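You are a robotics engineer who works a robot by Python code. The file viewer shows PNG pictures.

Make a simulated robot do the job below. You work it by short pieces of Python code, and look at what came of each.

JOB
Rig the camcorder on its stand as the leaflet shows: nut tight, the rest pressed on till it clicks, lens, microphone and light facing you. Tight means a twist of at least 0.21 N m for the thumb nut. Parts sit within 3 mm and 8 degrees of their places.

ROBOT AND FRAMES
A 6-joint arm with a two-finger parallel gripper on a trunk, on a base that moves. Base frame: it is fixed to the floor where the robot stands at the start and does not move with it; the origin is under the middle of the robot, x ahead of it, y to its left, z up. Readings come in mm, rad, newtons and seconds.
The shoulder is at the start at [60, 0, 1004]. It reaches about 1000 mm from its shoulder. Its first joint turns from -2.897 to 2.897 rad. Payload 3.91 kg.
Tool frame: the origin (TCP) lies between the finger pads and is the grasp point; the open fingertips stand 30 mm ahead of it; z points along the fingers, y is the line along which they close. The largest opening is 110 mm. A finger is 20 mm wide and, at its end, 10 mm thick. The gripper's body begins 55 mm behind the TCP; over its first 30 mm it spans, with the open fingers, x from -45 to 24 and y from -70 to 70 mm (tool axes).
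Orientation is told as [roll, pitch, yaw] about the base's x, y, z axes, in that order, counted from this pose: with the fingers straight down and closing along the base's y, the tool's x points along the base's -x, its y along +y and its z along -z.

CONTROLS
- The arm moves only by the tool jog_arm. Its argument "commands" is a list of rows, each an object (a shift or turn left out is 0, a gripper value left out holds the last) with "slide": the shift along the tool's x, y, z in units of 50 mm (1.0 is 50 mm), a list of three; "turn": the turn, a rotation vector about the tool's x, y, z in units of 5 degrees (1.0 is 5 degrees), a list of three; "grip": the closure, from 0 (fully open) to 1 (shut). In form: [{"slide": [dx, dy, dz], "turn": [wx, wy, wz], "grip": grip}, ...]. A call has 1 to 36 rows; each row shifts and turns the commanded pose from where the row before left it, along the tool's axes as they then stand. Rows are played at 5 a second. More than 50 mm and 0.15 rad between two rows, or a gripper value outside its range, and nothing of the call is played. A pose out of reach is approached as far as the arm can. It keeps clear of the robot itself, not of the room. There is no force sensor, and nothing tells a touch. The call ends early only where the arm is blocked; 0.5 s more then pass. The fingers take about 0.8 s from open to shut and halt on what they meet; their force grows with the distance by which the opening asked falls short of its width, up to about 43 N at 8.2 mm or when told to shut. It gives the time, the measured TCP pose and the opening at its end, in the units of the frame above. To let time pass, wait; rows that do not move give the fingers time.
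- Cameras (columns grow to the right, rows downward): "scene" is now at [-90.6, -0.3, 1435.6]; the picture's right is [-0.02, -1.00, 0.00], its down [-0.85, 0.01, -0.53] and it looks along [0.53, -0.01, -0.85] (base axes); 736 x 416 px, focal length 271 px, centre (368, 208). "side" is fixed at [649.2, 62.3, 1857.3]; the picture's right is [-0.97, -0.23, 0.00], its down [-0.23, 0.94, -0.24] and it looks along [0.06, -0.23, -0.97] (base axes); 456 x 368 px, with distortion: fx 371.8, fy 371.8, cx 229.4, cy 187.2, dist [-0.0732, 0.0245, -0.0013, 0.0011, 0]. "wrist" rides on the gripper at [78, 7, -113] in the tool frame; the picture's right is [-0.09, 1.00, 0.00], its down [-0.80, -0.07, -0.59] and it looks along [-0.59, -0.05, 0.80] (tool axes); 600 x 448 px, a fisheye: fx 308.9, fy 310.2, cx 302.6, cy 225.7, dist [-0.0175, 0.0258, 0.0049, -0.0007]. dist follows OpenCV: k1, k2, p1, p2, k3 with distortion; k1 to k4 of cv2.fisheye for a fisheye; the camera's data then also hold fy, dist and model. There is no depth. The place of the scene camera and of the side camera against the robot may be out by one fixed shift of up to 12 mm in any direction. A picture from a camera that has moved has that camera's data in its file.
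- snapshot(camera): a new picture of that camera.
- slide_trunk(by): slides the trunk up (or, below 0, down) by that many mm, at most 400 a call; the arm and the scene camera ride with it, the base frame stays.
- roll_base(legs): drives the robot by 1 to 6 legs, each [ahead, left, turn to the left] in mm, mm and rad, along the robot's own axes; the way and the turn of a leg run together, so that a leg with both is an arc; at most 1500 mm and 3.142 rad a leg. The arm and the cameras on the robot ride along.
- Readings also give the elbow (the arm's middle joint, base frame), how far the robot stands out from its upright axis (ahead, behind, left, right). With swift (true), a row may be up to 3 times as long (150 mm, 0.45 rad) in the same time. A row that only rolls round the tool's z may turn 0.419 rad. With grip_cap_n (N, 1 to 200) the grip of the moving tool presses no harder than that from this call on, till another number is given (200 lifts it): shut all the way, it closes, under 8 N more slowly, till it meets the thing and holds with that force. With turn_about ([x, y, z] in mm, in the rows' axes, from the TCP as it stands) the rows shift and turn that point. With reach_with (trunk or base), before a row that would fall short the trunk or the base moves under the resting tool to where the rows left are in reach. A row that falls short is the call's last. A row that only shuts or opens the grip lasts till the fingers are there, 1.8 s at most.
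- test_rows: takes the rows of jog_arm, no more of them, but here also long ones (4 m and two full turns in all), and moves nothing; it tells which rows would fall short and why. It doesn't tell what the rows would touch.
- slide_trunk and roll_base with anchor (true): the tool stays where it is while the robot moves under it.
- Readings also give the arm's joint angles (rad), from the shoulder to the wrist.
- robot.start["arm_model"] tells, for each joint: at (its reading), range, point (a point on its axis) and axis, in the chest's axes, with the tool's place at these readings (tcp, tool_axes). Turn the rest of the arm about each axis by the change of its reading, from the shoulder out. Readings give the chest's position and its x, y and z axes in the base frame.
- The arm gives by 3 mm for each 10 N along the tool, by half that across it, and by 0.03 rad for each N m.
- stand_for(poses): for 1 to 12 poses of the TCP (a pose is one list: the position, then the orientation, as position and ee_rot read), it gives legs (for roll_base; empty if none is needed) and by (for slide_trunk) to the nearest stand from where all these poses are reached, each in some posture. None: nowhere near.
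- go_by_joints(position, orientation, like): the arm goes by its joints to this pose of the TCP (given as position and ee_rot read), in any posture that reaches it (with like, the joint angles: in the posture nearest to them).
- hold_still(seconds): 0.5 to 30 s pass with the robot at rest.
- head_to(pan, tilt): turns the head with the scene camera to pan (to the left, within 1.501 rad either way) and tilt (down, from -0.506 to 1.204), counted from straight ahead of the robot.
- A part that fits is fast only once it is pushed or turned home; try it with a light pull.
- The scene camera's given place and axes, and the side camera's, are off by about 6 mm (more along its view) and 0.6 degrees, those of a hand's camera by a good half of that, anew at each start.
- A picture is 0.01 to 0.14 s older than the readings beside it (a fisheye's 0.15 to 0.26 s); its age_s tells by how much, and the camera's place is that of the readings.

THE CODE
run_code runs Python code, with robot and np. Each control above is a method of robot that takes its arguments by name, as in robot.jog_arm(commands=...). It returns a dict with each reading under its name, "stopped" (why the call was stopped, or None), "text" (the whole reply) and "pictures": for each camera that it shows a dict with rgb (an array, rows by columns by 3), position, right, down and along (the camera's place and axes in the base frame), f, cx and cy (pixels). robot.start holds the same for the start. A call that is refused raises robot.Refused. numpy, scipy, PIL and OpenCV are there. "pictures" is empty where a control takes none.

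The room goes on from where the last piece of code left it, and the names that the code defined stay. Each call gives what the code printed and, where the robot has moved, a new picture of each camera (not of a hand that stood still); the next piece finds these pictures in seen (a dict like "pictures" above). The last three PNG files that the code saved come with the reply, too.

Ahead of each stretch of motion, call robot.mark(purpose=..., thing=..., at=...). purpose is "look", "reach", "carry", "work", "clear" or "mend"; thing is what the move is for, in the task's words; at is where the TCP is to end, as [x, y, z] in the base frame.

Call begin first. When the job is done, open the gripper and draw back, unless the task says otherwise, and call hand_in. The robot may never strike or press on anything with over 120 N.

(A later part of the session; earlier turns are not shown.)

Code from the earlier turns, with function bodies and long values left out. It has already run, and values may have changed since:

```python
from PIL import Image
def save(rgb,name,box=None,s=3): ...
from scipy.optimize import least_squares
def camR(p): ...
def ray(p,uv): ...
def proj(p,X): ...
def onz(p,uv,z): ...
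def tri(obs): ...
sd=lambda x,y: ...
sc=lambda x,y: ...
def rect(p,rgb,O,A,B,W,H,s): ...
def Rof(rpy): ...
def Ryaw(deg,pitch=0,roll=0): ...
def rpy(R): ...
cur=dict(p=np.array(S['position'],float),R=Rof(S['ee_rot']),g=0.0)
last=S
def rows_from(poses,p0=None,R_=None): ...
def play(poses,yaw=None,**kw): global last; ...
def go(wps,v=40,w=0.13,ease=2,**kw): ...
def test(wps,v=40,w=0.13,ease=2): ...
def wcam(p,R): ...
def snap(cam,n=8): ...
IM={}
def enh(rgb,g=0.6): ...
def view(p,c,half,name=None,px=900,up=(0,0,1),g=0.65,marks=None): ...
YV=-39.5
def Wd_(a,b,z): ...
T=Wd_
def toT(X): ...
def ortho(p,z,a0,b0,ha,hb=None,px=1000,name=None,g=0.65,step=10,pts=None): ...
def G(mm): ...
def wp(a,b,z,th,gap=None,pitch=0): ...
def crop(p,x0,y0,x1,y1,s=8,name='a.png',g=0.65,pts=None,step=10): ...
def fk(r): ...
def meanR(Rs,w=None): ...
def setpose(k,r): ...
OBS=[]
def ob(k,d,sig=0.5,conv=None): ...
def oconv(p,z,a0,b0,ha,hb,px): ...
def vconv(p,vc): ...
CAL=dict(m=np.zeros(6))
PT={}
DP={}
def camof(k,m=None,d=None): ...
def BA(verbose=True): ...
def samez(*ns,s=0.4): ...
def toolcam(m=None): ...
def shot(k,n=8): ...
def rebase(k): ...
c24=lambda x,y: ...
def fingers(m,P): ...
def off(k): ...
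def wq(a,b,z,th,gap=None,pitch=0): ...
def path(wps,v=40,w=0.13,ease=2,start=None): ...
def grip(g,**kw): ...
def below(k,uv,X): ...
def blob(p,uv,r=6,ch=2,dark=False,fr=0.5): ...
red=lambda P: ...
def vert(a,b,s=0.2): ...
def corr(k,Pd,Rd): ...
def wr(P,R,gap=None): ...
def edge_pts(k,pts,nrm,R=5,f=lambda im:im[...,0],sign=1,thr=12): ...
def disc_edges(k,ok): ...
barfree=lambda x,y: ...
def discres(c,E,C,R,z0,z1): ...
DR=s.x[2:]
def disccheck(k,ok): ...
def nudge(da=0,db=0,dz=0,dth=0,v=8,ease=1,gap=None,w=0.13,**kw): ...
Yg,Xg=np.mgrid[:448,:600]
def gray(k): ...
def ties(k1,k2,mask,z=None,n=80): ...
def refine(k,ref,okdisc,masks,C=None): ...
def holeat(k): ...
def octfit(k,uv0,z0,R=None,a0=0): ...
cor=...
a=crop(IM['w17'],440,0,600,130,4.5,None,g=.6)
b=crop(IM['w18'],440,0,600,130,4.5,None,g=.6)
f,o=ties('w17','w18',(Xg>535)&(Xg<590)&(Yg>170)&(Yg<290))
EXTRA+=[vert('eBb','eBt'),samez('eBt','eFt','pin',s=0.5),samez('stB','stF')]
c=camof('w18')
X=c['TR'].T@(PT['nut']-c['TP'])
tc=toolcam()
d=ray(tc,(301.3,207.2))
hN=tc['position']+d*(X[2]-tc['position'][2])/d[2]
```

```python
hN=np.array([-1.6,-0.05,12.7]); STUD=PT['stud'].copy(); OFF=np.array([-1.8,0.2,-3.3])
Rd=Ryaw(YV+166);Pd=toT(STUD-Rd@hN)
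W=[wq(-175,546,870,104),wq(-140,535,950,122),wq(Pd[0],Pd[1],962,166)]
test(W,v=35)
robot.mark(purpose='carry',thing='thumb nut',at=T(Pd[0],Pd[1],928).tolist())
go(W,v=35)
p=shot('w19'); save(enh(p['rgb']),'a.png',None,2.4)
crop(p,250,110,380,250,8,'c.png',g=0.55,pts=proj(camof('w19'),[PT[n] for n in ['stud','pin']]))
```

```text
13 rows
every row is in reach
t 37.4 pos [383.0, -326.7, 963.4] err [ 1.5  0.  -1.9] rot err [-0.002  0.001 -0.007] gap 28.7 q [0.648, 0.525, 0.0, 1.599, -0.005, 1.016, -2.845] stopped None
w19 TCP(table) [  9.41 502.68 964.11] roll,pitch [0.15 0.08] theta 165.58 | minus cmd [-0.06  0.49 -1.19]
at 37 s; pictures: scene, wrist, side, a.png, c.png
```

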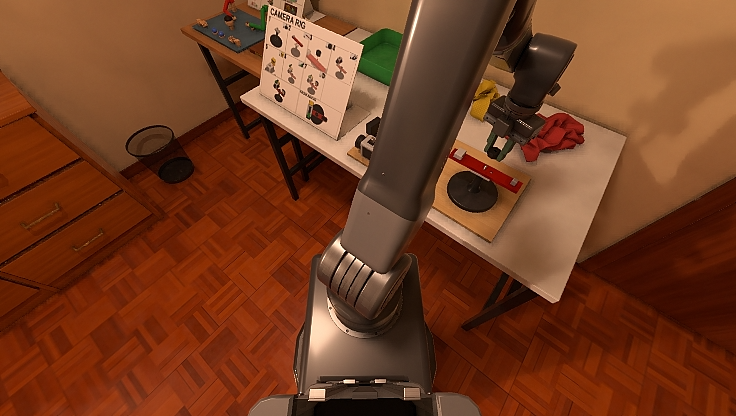

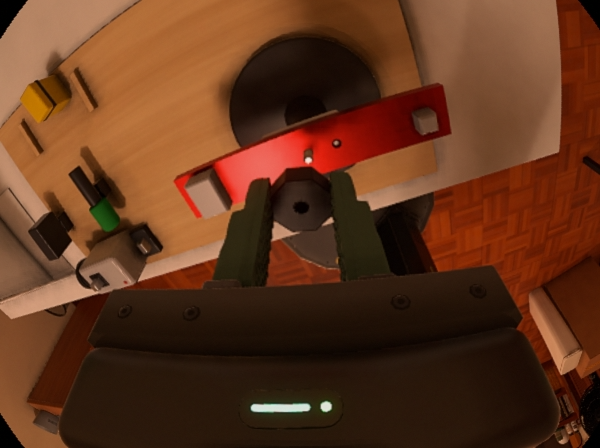

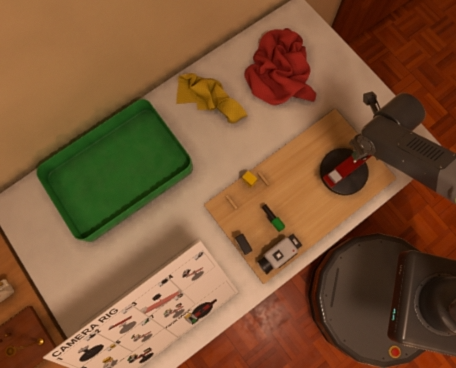

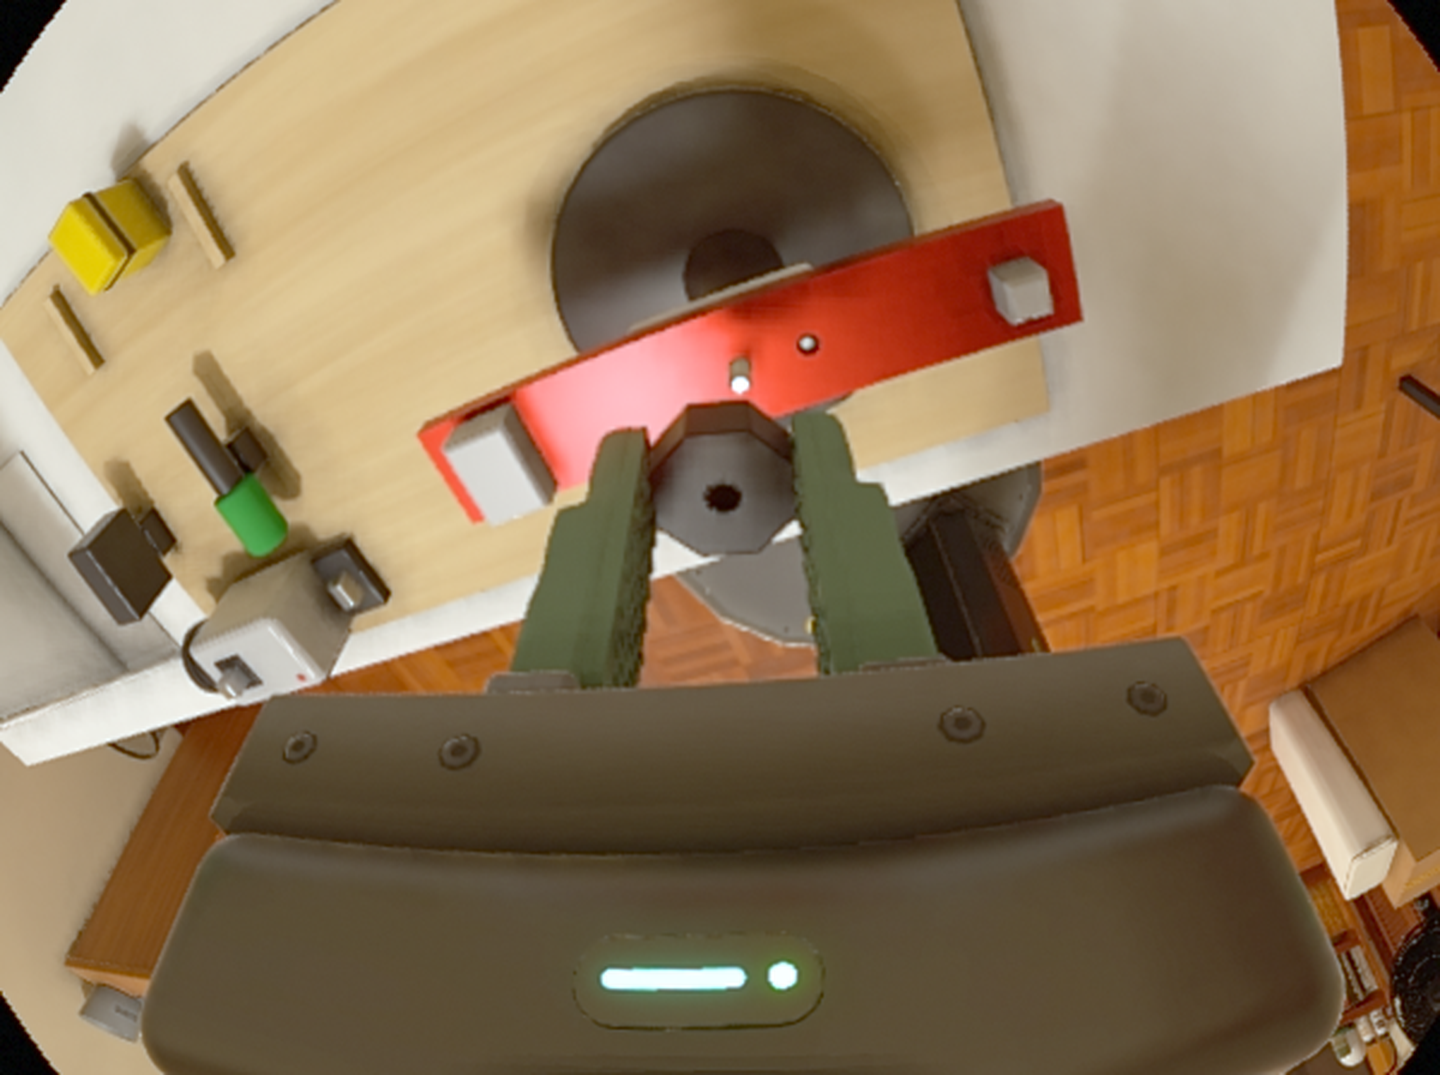

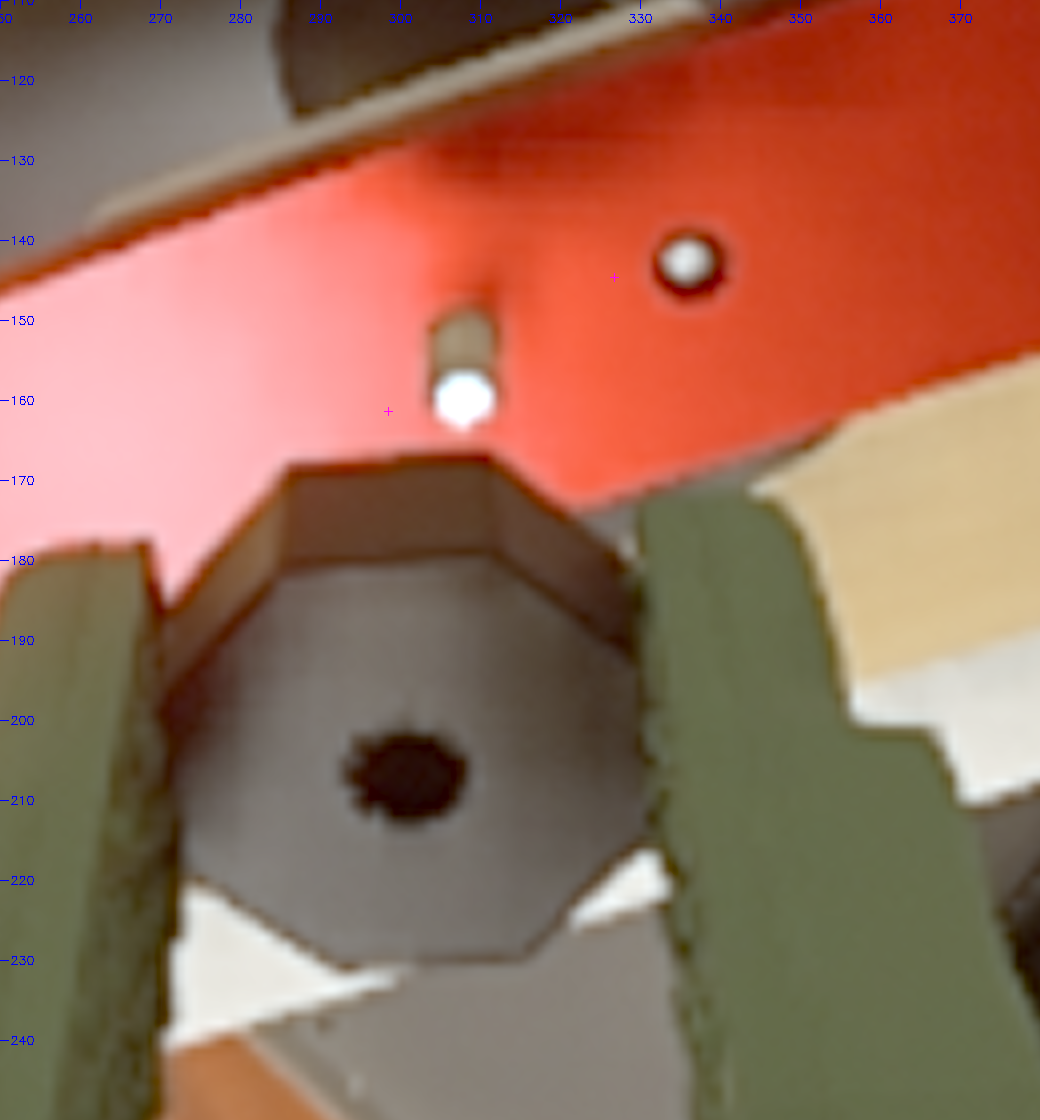

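```python
p=IM['w19'];c=camof('w19')
ns=['red','stB','stF','bFR','bpeg','mpeg','shB','shF','eBt','eFt','eBb','bBL','band']
print({n:proj(c,PT[n]).round(1).tolist() for n in ns})
crop(p,0,50,240,300,5,'a.png',g=0.6,pts=proj(c,[PT[n] for n in ns]))
an=np.radians(np.arange(0,360,15));ring=np.c_[STUD[0]+DR[0]*np.cos(an),STUD[1]+DR[0]*np.sin(an),0*an+783]
crop(p,220,20,470,200,5,'b.png',g=0.6,pts=proj(c,np.r_[ring,[PT['bFR']]]))
IM['sd2']=snap('side',12);IM['sc2']=snap('scene',12)
Image.fromarray(np.vstack([np.hstack([crop(IM[k],300,120,400,205,6,None) for k in ['sd1','sd2']]),np.hstack([crop(IM[k],435,140,535,225,6,None) for k in ['sc1','sc2']])])).save('c.png')
print(last['text'])
```

```text
{'red': [118.2, 280.0], 'stB': [69.7, 69.4], 'stF': [89.6, 106.7], 'bFR': [431.8, 175.3], 'bpeg': [134.9, 247.1], 'mpeg': [87.0, 286.7], 'shB': [134.8, 227.1], 'shF': [152.4, 249.8], 'eBt': [165.1, 180.7], 'eFt': [187.8, 217.3], 'eBb': [169.1, 175.0], 'bBL': [-8.6, 130.6], 'band': [51.8, 101.2]}
time_s: 37.4
position: [383.0, -326.7, 963.4]
ee_rot: [0.002, 0.001, 2.201]
finger_gap: 28.7
joint angles: [0.648, 0.525, 0.0, 1.599, -0.005, 1.016, -2.845]
elbow: [196.3, -105.2, 1399.7]
joints allow a turn about the tool's z of: [5.76, -0.175]
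trunk travel left (down, up): [-419.0, 121.0]
robot x, y, heading: [-0.8, -0.9, -0.004]
stands out: [479.0, 280.0, 280.0, 419.0]
chest position: [0.6, -1.2, 1005.0]
chest axes: [[1.0, 0.0001, -0.0005], [-0.0001, 1.0, 0.0011], [0.0005, -0.0011, 1.0]]
head pan, tilt: [-0.016, 1.011]
at 37 s; pictures: a.png, b.png, c.png
```

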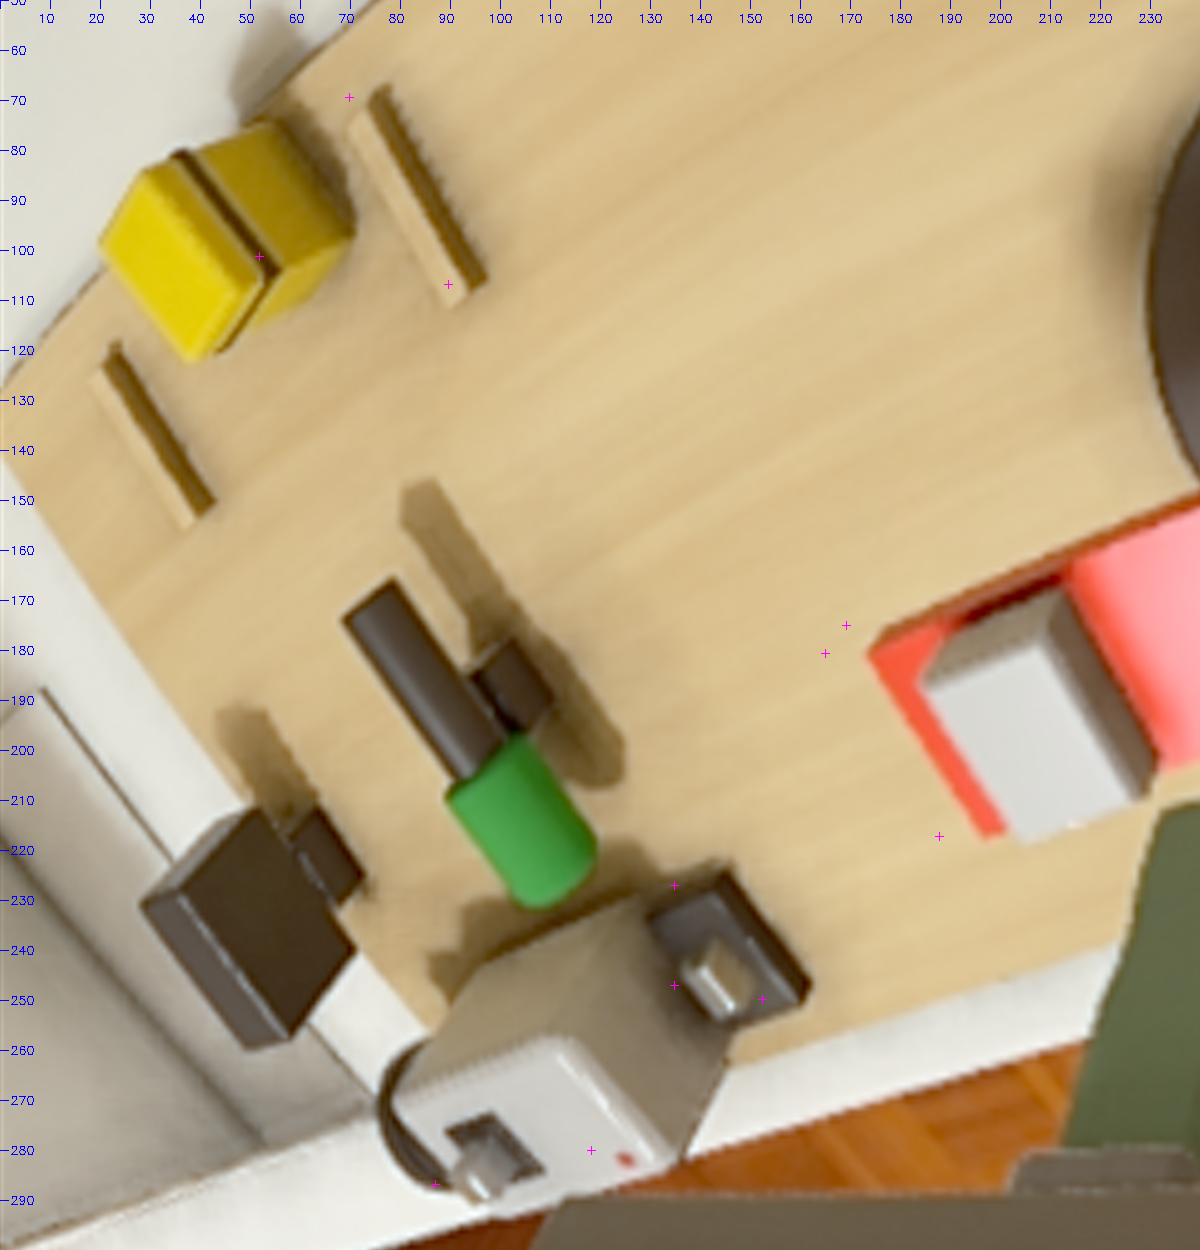

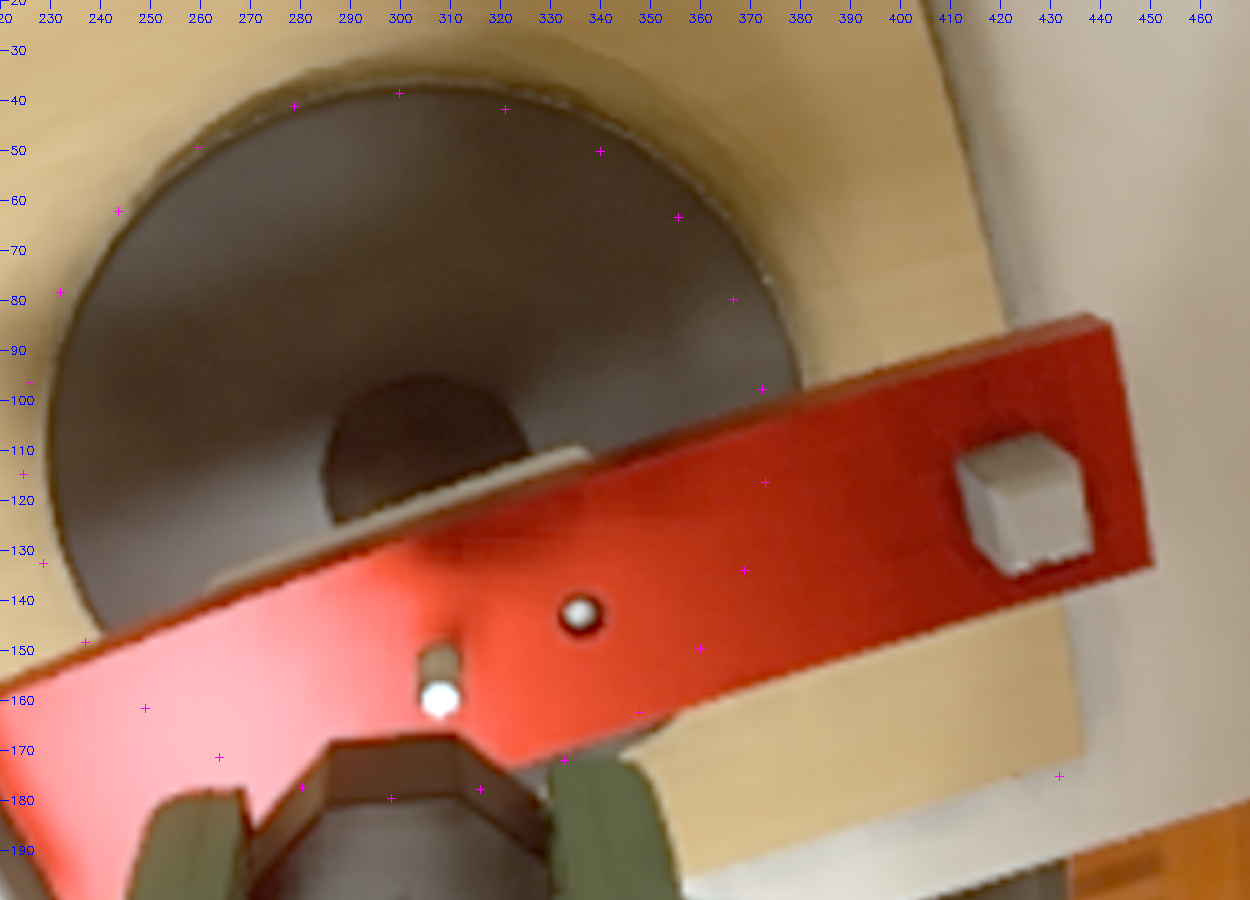

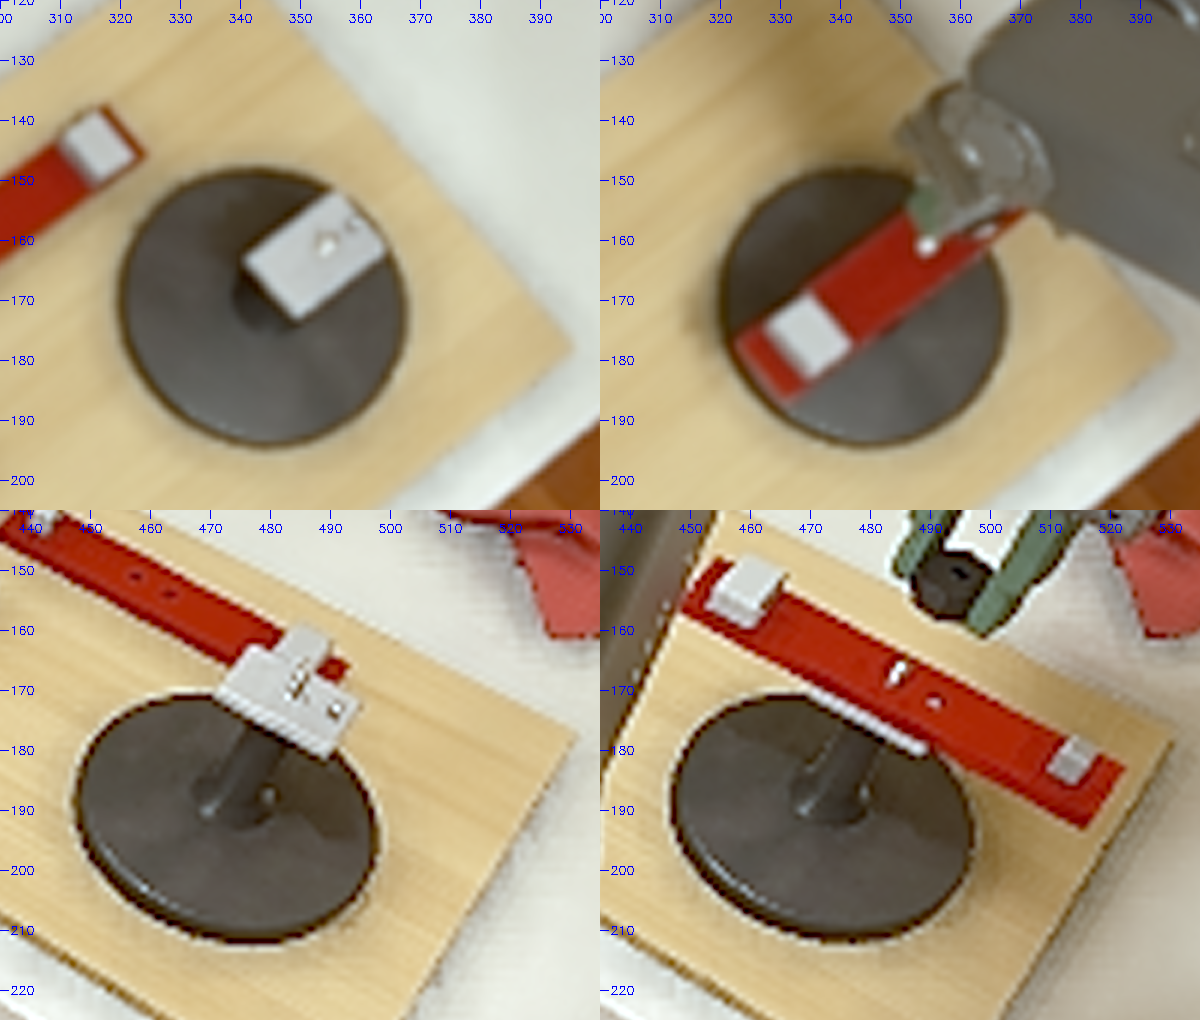

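```python
for i in range(3):
    r=robot.snapshot(camera='wrist');q=r['pictures']['wrist'];print(r['taken'],q['age_s'],q['position'],blob(q,(308,160)) if 0 else blob(dict(rgb=q['rgb'].astype(float)),(308,160)))
print(IM['w19']['age_s'],blob(IM['w19'],(308,160)),seen['wrist']['age_s'],blob(dict(rgb=seen['wrist']['rgb'].astype(float)),(308,160)))
print(r['text'])
print({k:IM[k].get('age_s') for k in IM})
```

```text
0.241 [ 421.4 -393.3 1076.7] [307.906 159.924]
 0.241 [ 421.4 -393.3 1076.7] [307.916 159.922]
 0.241 [ 421.4 -393.3 1076.7] [307.91  159.925]
0.241 [307.91 159.92] 0.241 [307.909 159.916]
taken
{'w0': 0.233, 'sc0': 0.036, 'sd0': 0.072, 'w1': 0.223, 'sc1': 0.026, 'sd1': 0.095, 'w2': 0.226, 'w3': 0.229, 'w4': 0.233, 'w5': 0.235, 'w6': 0.231, 'w7': 0.234, 'w8': 0.237, 'w9': 0.222, 'w10': 0.225, 'w11': 0.244, 'w12': 0.229, 'w13': 0.231, 'w14': 0.235, 'w15': 0.236, 'w16': 0.241, 'w17': 0.23, 'w18': 0.218, 'w19': 0.241, 'sd2': 0.114, 'sc2': 0.044}
at 37 s; pictures: none, as the robot has not moved
```

```python
last=robot.hold_still(seconds=0.5);print(last['position'],last['ee_rot'])
p=shot('w20');print(blob(p,(302,160),9),proj(camof('w20'),PT['stud']))
crop(p,250,110,380,250,8,'c.png',g=0.55,pts=proj(camof('w20'),[PT[n] for n in ['stud','pin']]))
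c=camof('w20');crop(p,0,50,240,300,5,'a.png',g=0.6,pts=proj(c,[PT[n] for n in ns]))
crop(p,390,70,470,190,8,'b.png',g=0.55,pts=proj(c,PT['bFR']))
```

```text
[382.5, -326.0, 962.9] [0.004, 0.001, 2.201]
w20 TCP(table) [  9.2  502.36 963.45] roll,pitch [0.21 0.05] theta 165.6 | minus cmd [-0.28  0.17 -1.85]
[297.579 161.747] [298.473 161.193]
at 38 s; pictures: scene, wrist, side, c.png, a.png, b.png
```

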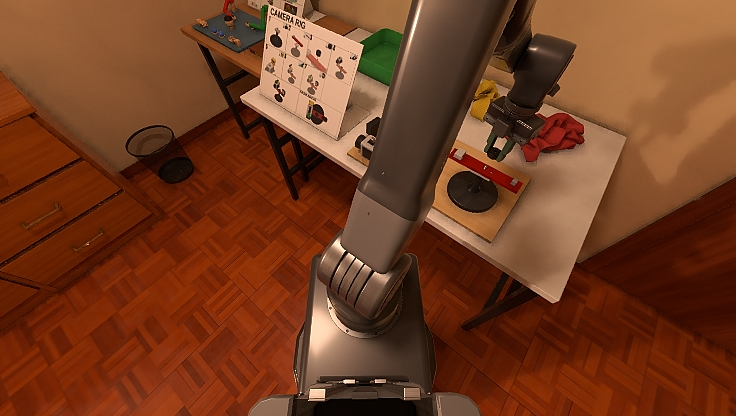

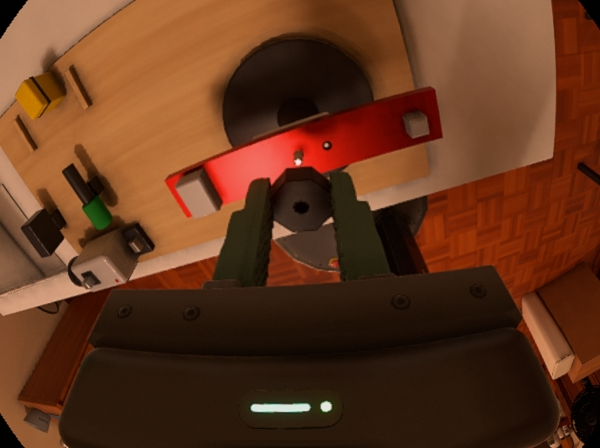

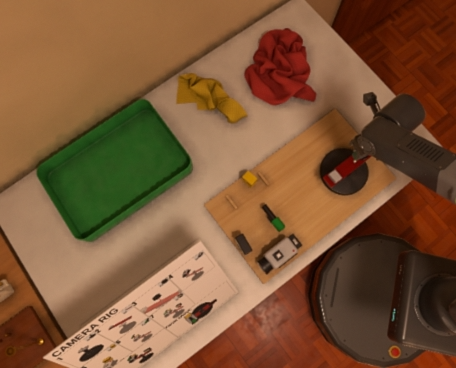

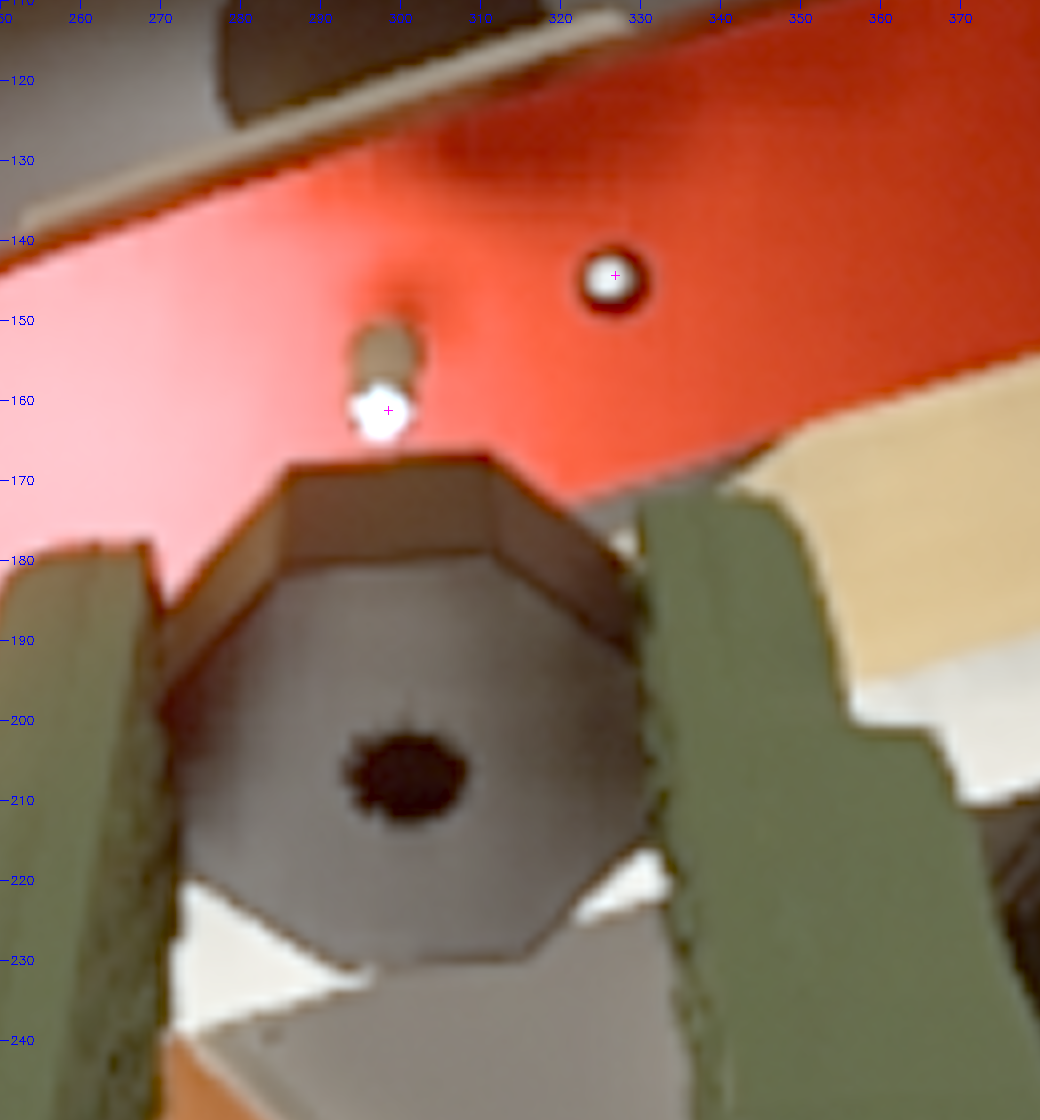

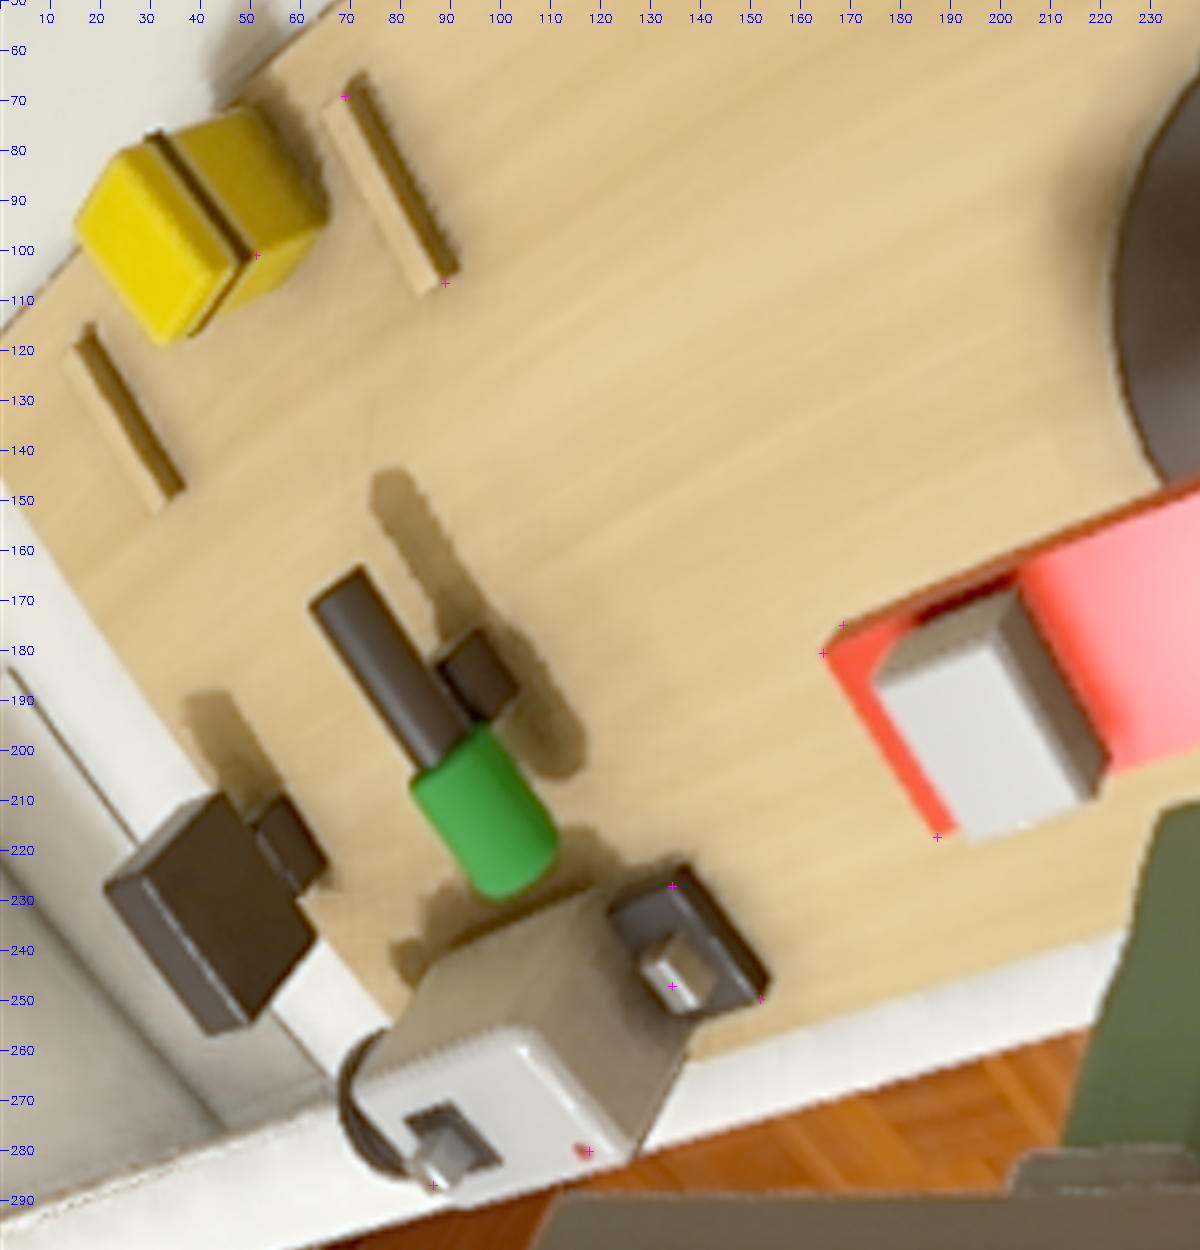

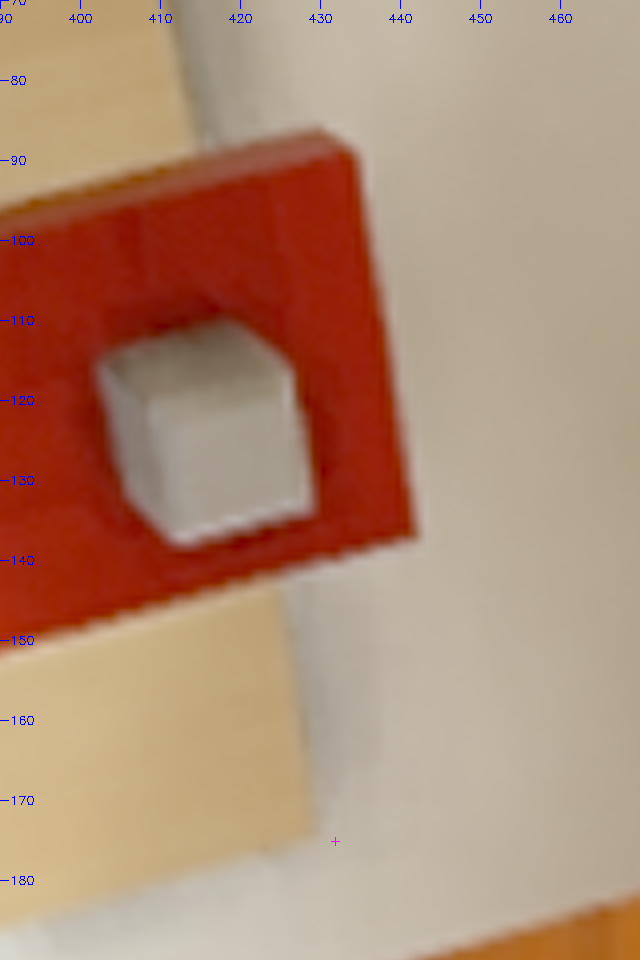

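```python
LOOSE={k:4 for k in ['w1','w2','w3','w6','w7','w8','w16','w17','w19']};LOOSE['w4']=1.3
def BA(verbose=True):
    ks=sorted({o[0] for o in OBS}); ns=sorted({o[1] for o in OBS if sum(q[1]==o[1] for q in OBS)>1})
    O=[o for o in OBS if o[1] in ns]
    for n in ns:
        if n not in PT: PT[n]=tri([(camof(o[0]),o[2]) for o in O if o[1]==n])[0]
    x0=np.r_[CAL['m'],np.concatenate([DP.get(k,np.zeros(6)) for k in ks]),np.concatenate([PT[n] for n in ns])]
    by={k:[o for o in O if o[0]==k] for k in ks}
    def unpack(x): return x[:6],{k:x[6+6*i:12+6*i] for i,k in enumerate(ks)},{n:x[6+6*len(ks)+3*i:9+6*len(ks)+3*i] for i,n in enumerate(ns)}
    def res(x):
        m,D,P=unpack(x); r=[m[:3]/2.5,m[3:]/0.005]
        for k in ks:
            L=LOOSE.get(k,1)
            r+=[D[k]/(np.r_[[.5*L]*3,[.0015*L**.5]*3] if k[0]=='w' else [9,9,12,.01,.01,.01])]
            if by[k]:
                c=camof(k,m,D[k]); r.append(((proj(c,[P[o[1]] for o in by[k]]).reshape(-1,2)-[o[2] for o in by[k]])/np.array([o[3] for o in by[k]])[:,None]).ravel())
        for f in EXTRA: r.append(np.atleast_1d(f(m,P)))
        return np.concatenate(r)
    s=least_squares(res,x0,x_scale='jac',loss='soft_l1',f_scale=2)
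    m,D,P=unpack(s.x);CAL['m']=m;DP.update(D);PT.update(P)
    sg=np.sqrt(np.diag(np.linalg.inv(s.jac.T@s.jac)));sm,sD,sP=unpack(sg)
    print('cost',round(s.cost,1),'n',len(O),'mount',m[:3],np.degrees(m[3:]),'sd',sm[:3],np.degrees(sm[3:]))
    if verbose:
        for k in ks:
            c=camof(k);bad=[(o[1],(proj(c,P[o[1]])-o[2]).round(1).tolist()) for o in by[k] if np.abs(proj(c,P[o[1]])-o[2]).max()>2*o[3]]
            if bad or k==ks[-1] or verbose is True: print(k,toT(D[k][:3]).round(1),np.degrees(D[k][3:]).round(2),bad)
    for n in ns:
        if verbose is True or (verbose and n in verbose): print('%7s'%n,toT(P[n]).round(1),'sd',sP[n].round(1))
def go(wps,v=40,w=0.13,ease=2,still=2,**kw):
    ps,y=path(wps,v,w,ease); return play(ps+[ps[-1]]*still,y,**kw)
ob('w20',dict(stud=(297.6,161.6),pin=(326.1,144.7),red=(116.8,280.2)),0.3)
ob('w20',dict(stB=(68.5,68.5),stF=(88.2,106.5),shB=(134.5,227),shF=(152,249.7),bpeg=(134,246.6),eBt=(164.6,180.6),eFt=(187.3,217.7),eBb=(168.5,175),band=(50.5,101),bFR=(429.8,174.3)),0.6)
EXTRA+=[lambda m,P:(np.linalg.norm(P['eBt']-P['eFt'])-36)/0.3]
BA()
c=camof('w18');X=c['TR'].T@(PT['nut']-c['TP']);tc=toolcam();d=ray(tc,(301.0,207.2));hN=tc['position']+d*(X[2]-tc['position'][2])/d[2];print(X,hN)
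```

```text
cost 34.7 n 138 mount [1.023 0.146 1.023] [-0.322  0.052  0.029] sd [0.326 0.259 0.368] [0.071 0.104 0.088]
sc1 [ 3.2 -1.8  5.4] [-0.29 -0.27  0.31] []
sd1 [ 4.4 -5.6  3.1] [ 0.1  -0.08  0.2 ] []
w0 [0.3 0.3 0. ] [-0.01 -0.01 -0.01] []
w1 [-2.7 -0.2 -0.2] [ 0.01 -0.05  0.06] []
w15 [ 0.5 -0.2 -0.1] [-0.02 -0.    0.01] []
w16 [-0.3 -0.3  0.1] [ 0.02  0.05 -0.18] []
w17 [ 0.3 -0.4  0.8] [-0.04 -0.05 -0.04] []
w18 [ 0.3  0.2 -0. ] [ 0.01 -0.    0.  ] []
w2 [-0.5  0.8 -0.8] [ 0.    0.04 -0.01] []
w20 [ 0.1 -0.1  0.1] [-0.02  0.03  0.02] []
w3 [-2.8 -0.7  2.1] [ 0.01 -0.04 -0.01] []
w4 [-1.1 -0.  -0.1] [ 0.02 -0.   -0.01] []
w6 [-0.4 -1.1 -0.7] [ 0.02 -0.   -0.05] []
w7 [-0.9  0.2  0.2] [-0.01  0.07  0.02] []
w8 [-0.8 -0.1 -0. ] [-0.01  0.01  0.08] []
    bBL [-393.1  674.   774.2] sd [1.5 1.4 1.2]
    bBR [125.9 674.1 774.2] sd [0.8 1.  1.1]
    bFL [-392.6  385.5  774.2] sd [0.8 0.9 1.1]
    bFR [127.1 385.9 774.2] sd [1.  0.8 1.1]
   band [-227.2  635.2  804.3] sd [2.  1.  1.9]
  barBL [-186.3  634.9  783.1] sd [0.5 0.5 0.9]
  barFL [-186.6  599.2  783.1] sd [0.4 0.4 0.9]
   bpeg [-248.7  427.3  799.5] sd [0.6 0.8 1.2]
   cenh [-86.3 615.8 783.4] sd [0.5 0.5 0.9]
    eBb [-93.1 517.7 874.9] sd [0.4 0.4 0.7]
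    eBt [-93.1 517.7 884. ] sd [0.3 0.4 0.6]
    eFt [-93.  481.9 884.2] sd [0.4 0.5 0.6]
  estop [ -99.1 -196.5  255.3] sd [6.5 6.8 9.8]
   mpeg [-318.7  426.   852.7] sd [0.7 1.  1.2]
     n1 [-179.4  530.9  794.1] sd [0.4 0.5 0.8]
     n2 [-189.4  537.3  794.1] sd [0.4 0.5 0.8]
     n3 [-160.8  543.4  794. ] sd [0.4 0.4 0.7]
     n4 [-167.1  533.6  794. ] sd [0.4 0.4 0.8]
     n5 [-173.8  561.8  793.8] sd [0.4 0.4 0.8]
    nut [-176.6  546.1  794. ] sd [0.4 0.4 0.7]
    pFL [-20.  483.3 875.2] sd [0.5 0.7 1. ]
    pFR [ 33.7 483.1 875.3] sd [0.5 0.5 1. ]
    pin [ 26.6 500.6 884. ] sd [0.4 0.4 0.7]
   pinb [ 26.7 500.6 875.2] sd [0.4 0.4 0.9]
   pinh [-106.3  616.   783.3] sd [0.4 0.5 1. ]
    red [-275.7  410.8  837.4] sd [0.5 0.6 0.7]
    shB [-237.5  448.   787.2] sd [0.6 1.  1.3]
    shF [-236.3  407.5  787.5] sd [0.7 1.1 1.3]
   speg [-166.5  616.9  796. ] sd [0.4 0.4 1. ]
    stB [-199.8  654.8  784.2] sd [0.6 0.5 0.8]
    stF [-199.7  605.5  784.3] sd [0.5 0.5 0.8]
   stud [  6.7 500.6 896.5] sd [0.4 0.4 0.7]
  studb [  6.6 500.5 875.3] sd [0.4 0.4 0.9]
[-0.966  0.922 13.361] [-2.073 -0.23  13.361]
at 38 s; pictures: none, as the robot has not moved
```

```python
STUD=PT['stud'].copy();hN=np.array([-1.9,-0.15,13.3])
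Rd=Ryaw(YV+166);Pd=STUD-Rd@hN;Pd[2]=931.5
go([wr(*corr('w20',Pd,Rd))],v=12)
def nutoff(k):
    c=camof(k);p=IM[k];u=proj(c,PT['pin']);g=lambda P:P[...,2]
    u=blob(p,u,5,2,fr=.6);u=blob(p,u,4,2,fr=.6)
    X=onz(c,u,PT['pin'][2]);S_=X+STUD-PT['pin'];N=c['TP']+c['TR']@(hN+[0,0,18.7])
    print('pin px',u.round(1),'nut bottom minus stud tip',toT(N-S_).round(2));return u,toT(N-S_)
nutoff('w20')
p=shot('w21');u,e=nutoff('w21')
crop(p,250,130,380,250,8,'c.png',g=0.55,pts=[u,proj(camof('w21'),PT['pin'])])
```

```text
t 39.4 pos [384.1, -325.7, 931.2] err [ 1.3 -0.4 -2.1] rot err [ 0.     0.002 -0.004] gap 28.7 q [0.646, 0.576, 0.0, 1.628, 0.002, 0.934, -2.855] stopped None
pin px [325.9 144.7] nut bottom minus stud tip [ 2.16 -0.16 35.05]
w21 TCP(table) [  7.53 503.49 932.19] roll,pitch [-0.17 -0.01] theta 166.08 | minus cmd [-0.02  1.18 -1.09]
pin px [334.4 165.7] nut bottom minus stud tip [0.08 1.04 3.71]
at 39 s; pictures: scene, wrist, side, c.png
```

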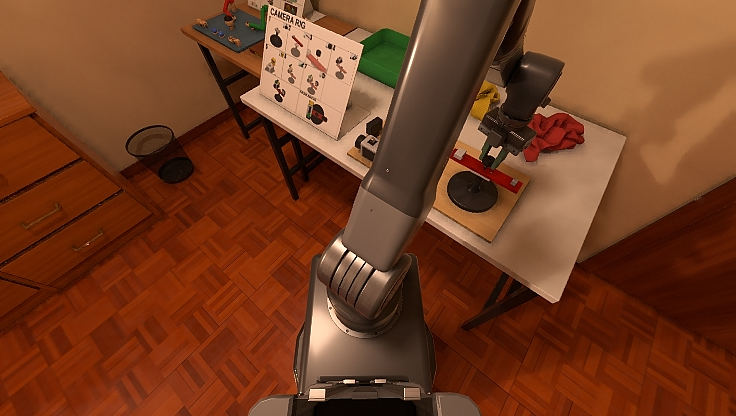

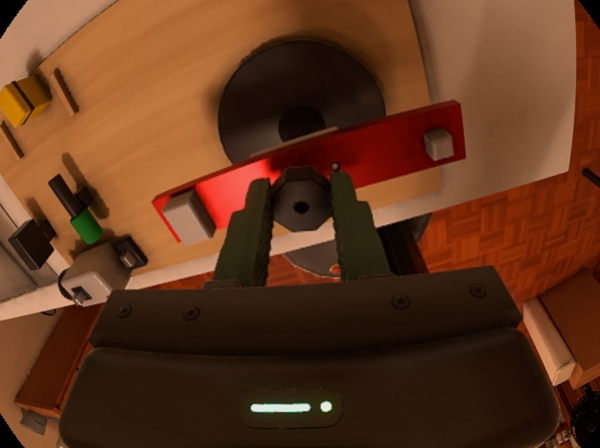

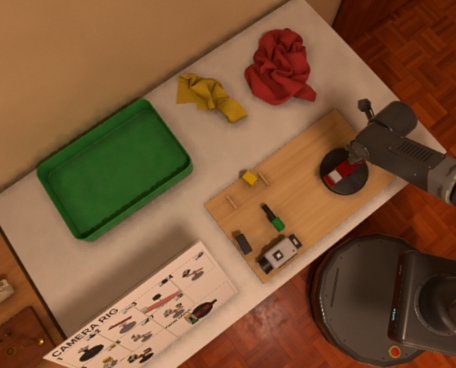

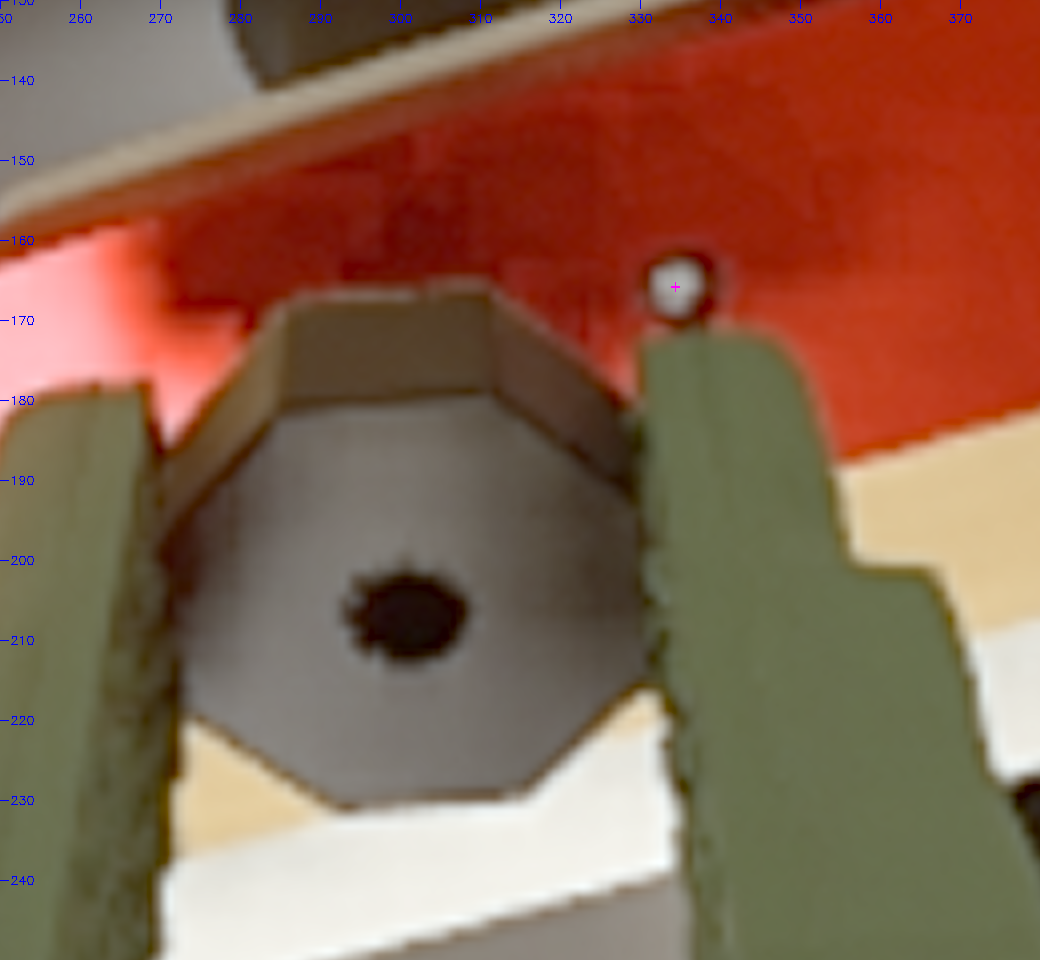

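```python
p0=cur['p'].copy()
play([(p0+T(-0.05,-1.0,dz),cur['R'],None) for dz in [-1.5,-3.5,-5.5,-7.5,-7.5,-7.5]])
p=shot('w22');u,e=nutoff('w22')
crop(p,250,130,380,250,8,'c.png',g=0.55,pts=[u,proj(camof('w22'),PT['pin'])])
```

```text
t 40.7 pos [382.9, -324.6, 922.5] err [ 0.8  0.1 -3.3] rot err [ 0.     0.002 -0.004] gap 28.7 q [0.644, 0.588, 0.0, 1.642, 0.002, 0.909, -2.855] stopped None
w22 TCP(table) [  7.07 501.4  923.43] roll,pitch [-0.17 -0.03] theta 166.13 | minus cmd [-0.43  0.09 -2.34]
pin px [334.5 169.3] nut bottom minus stud tip [ 0.25 -1.11 -5.04]
at 41 s; pictures: scene, wrist, side, c.png
```

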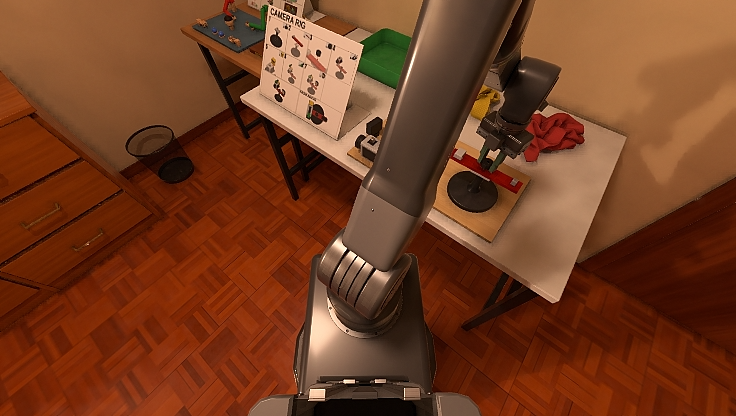

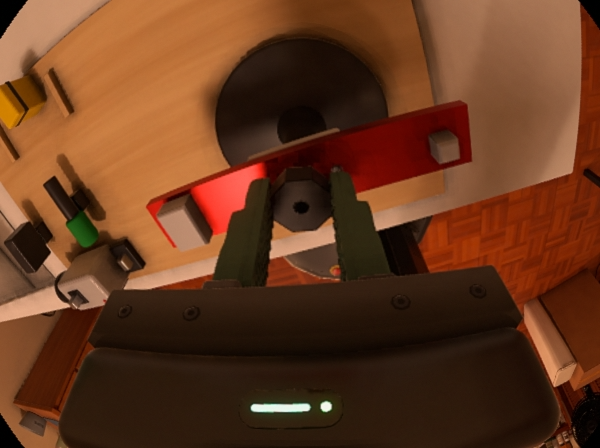

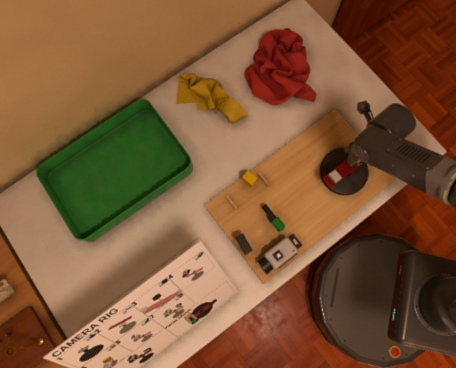

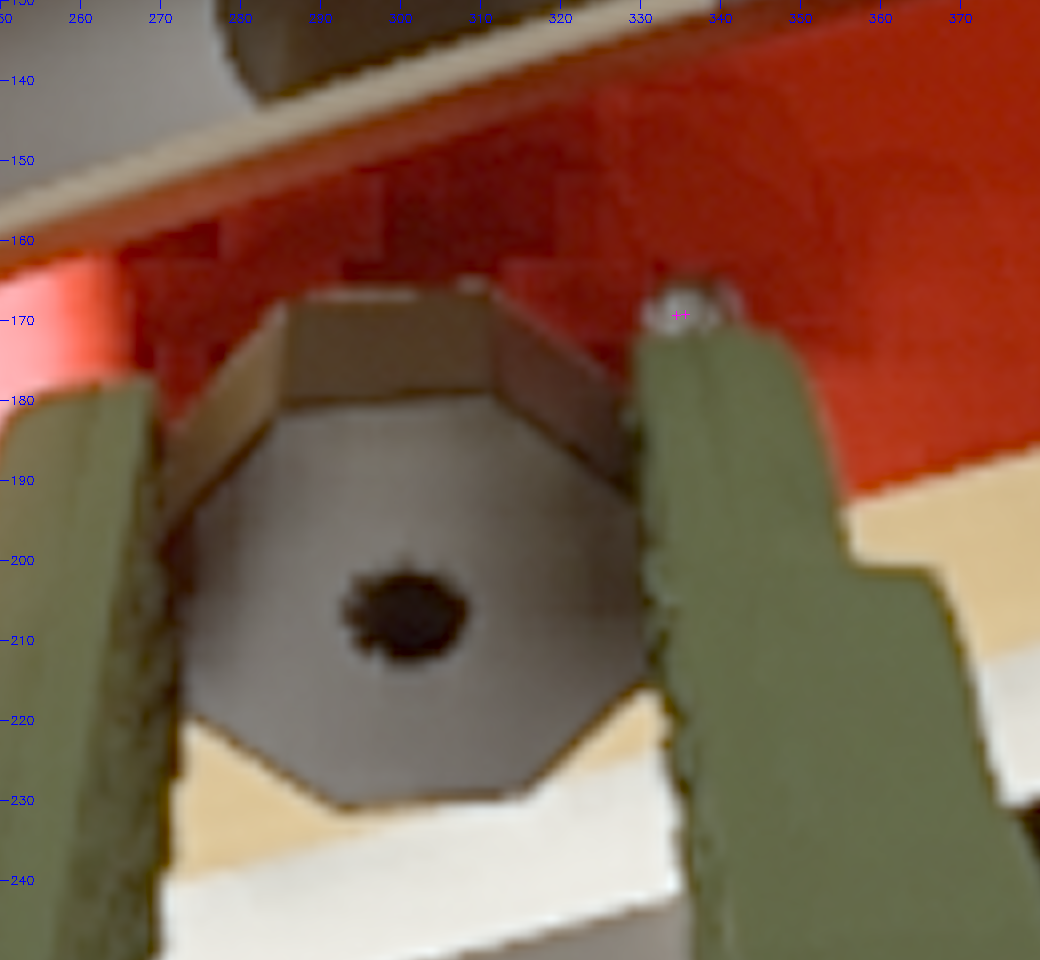

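```python
p0=cur['p'].copy()
play([(p0+T(0,0.3,dz),cur['R'],None) for dz in [-2,-4,-4,-4]])
p=shot('w23')
crop(p,250,130,380,250,8,'c.png',g=0.55,pts=[proj(camof('w23'),PT['pin'])])
```

```text
t 41.6 pos [382.9, -324.4, 920.0] err [ 0.6  0.4 -1.8] rot err [-0.001  0.003 -0.004] gap 28.7 q [0.644, 0.595, 0.0, 1.644, 0.0, 0.902, -2.854] stopped None
w23 TCP(table) [  7.24 501.74 920.19] roll,pitch [-0.05 -0.04] theta 166.12 | minus cmd [-0.26  0.12 -1.59]
at 42 s; pictures: scene, wrist, side, c.png
```

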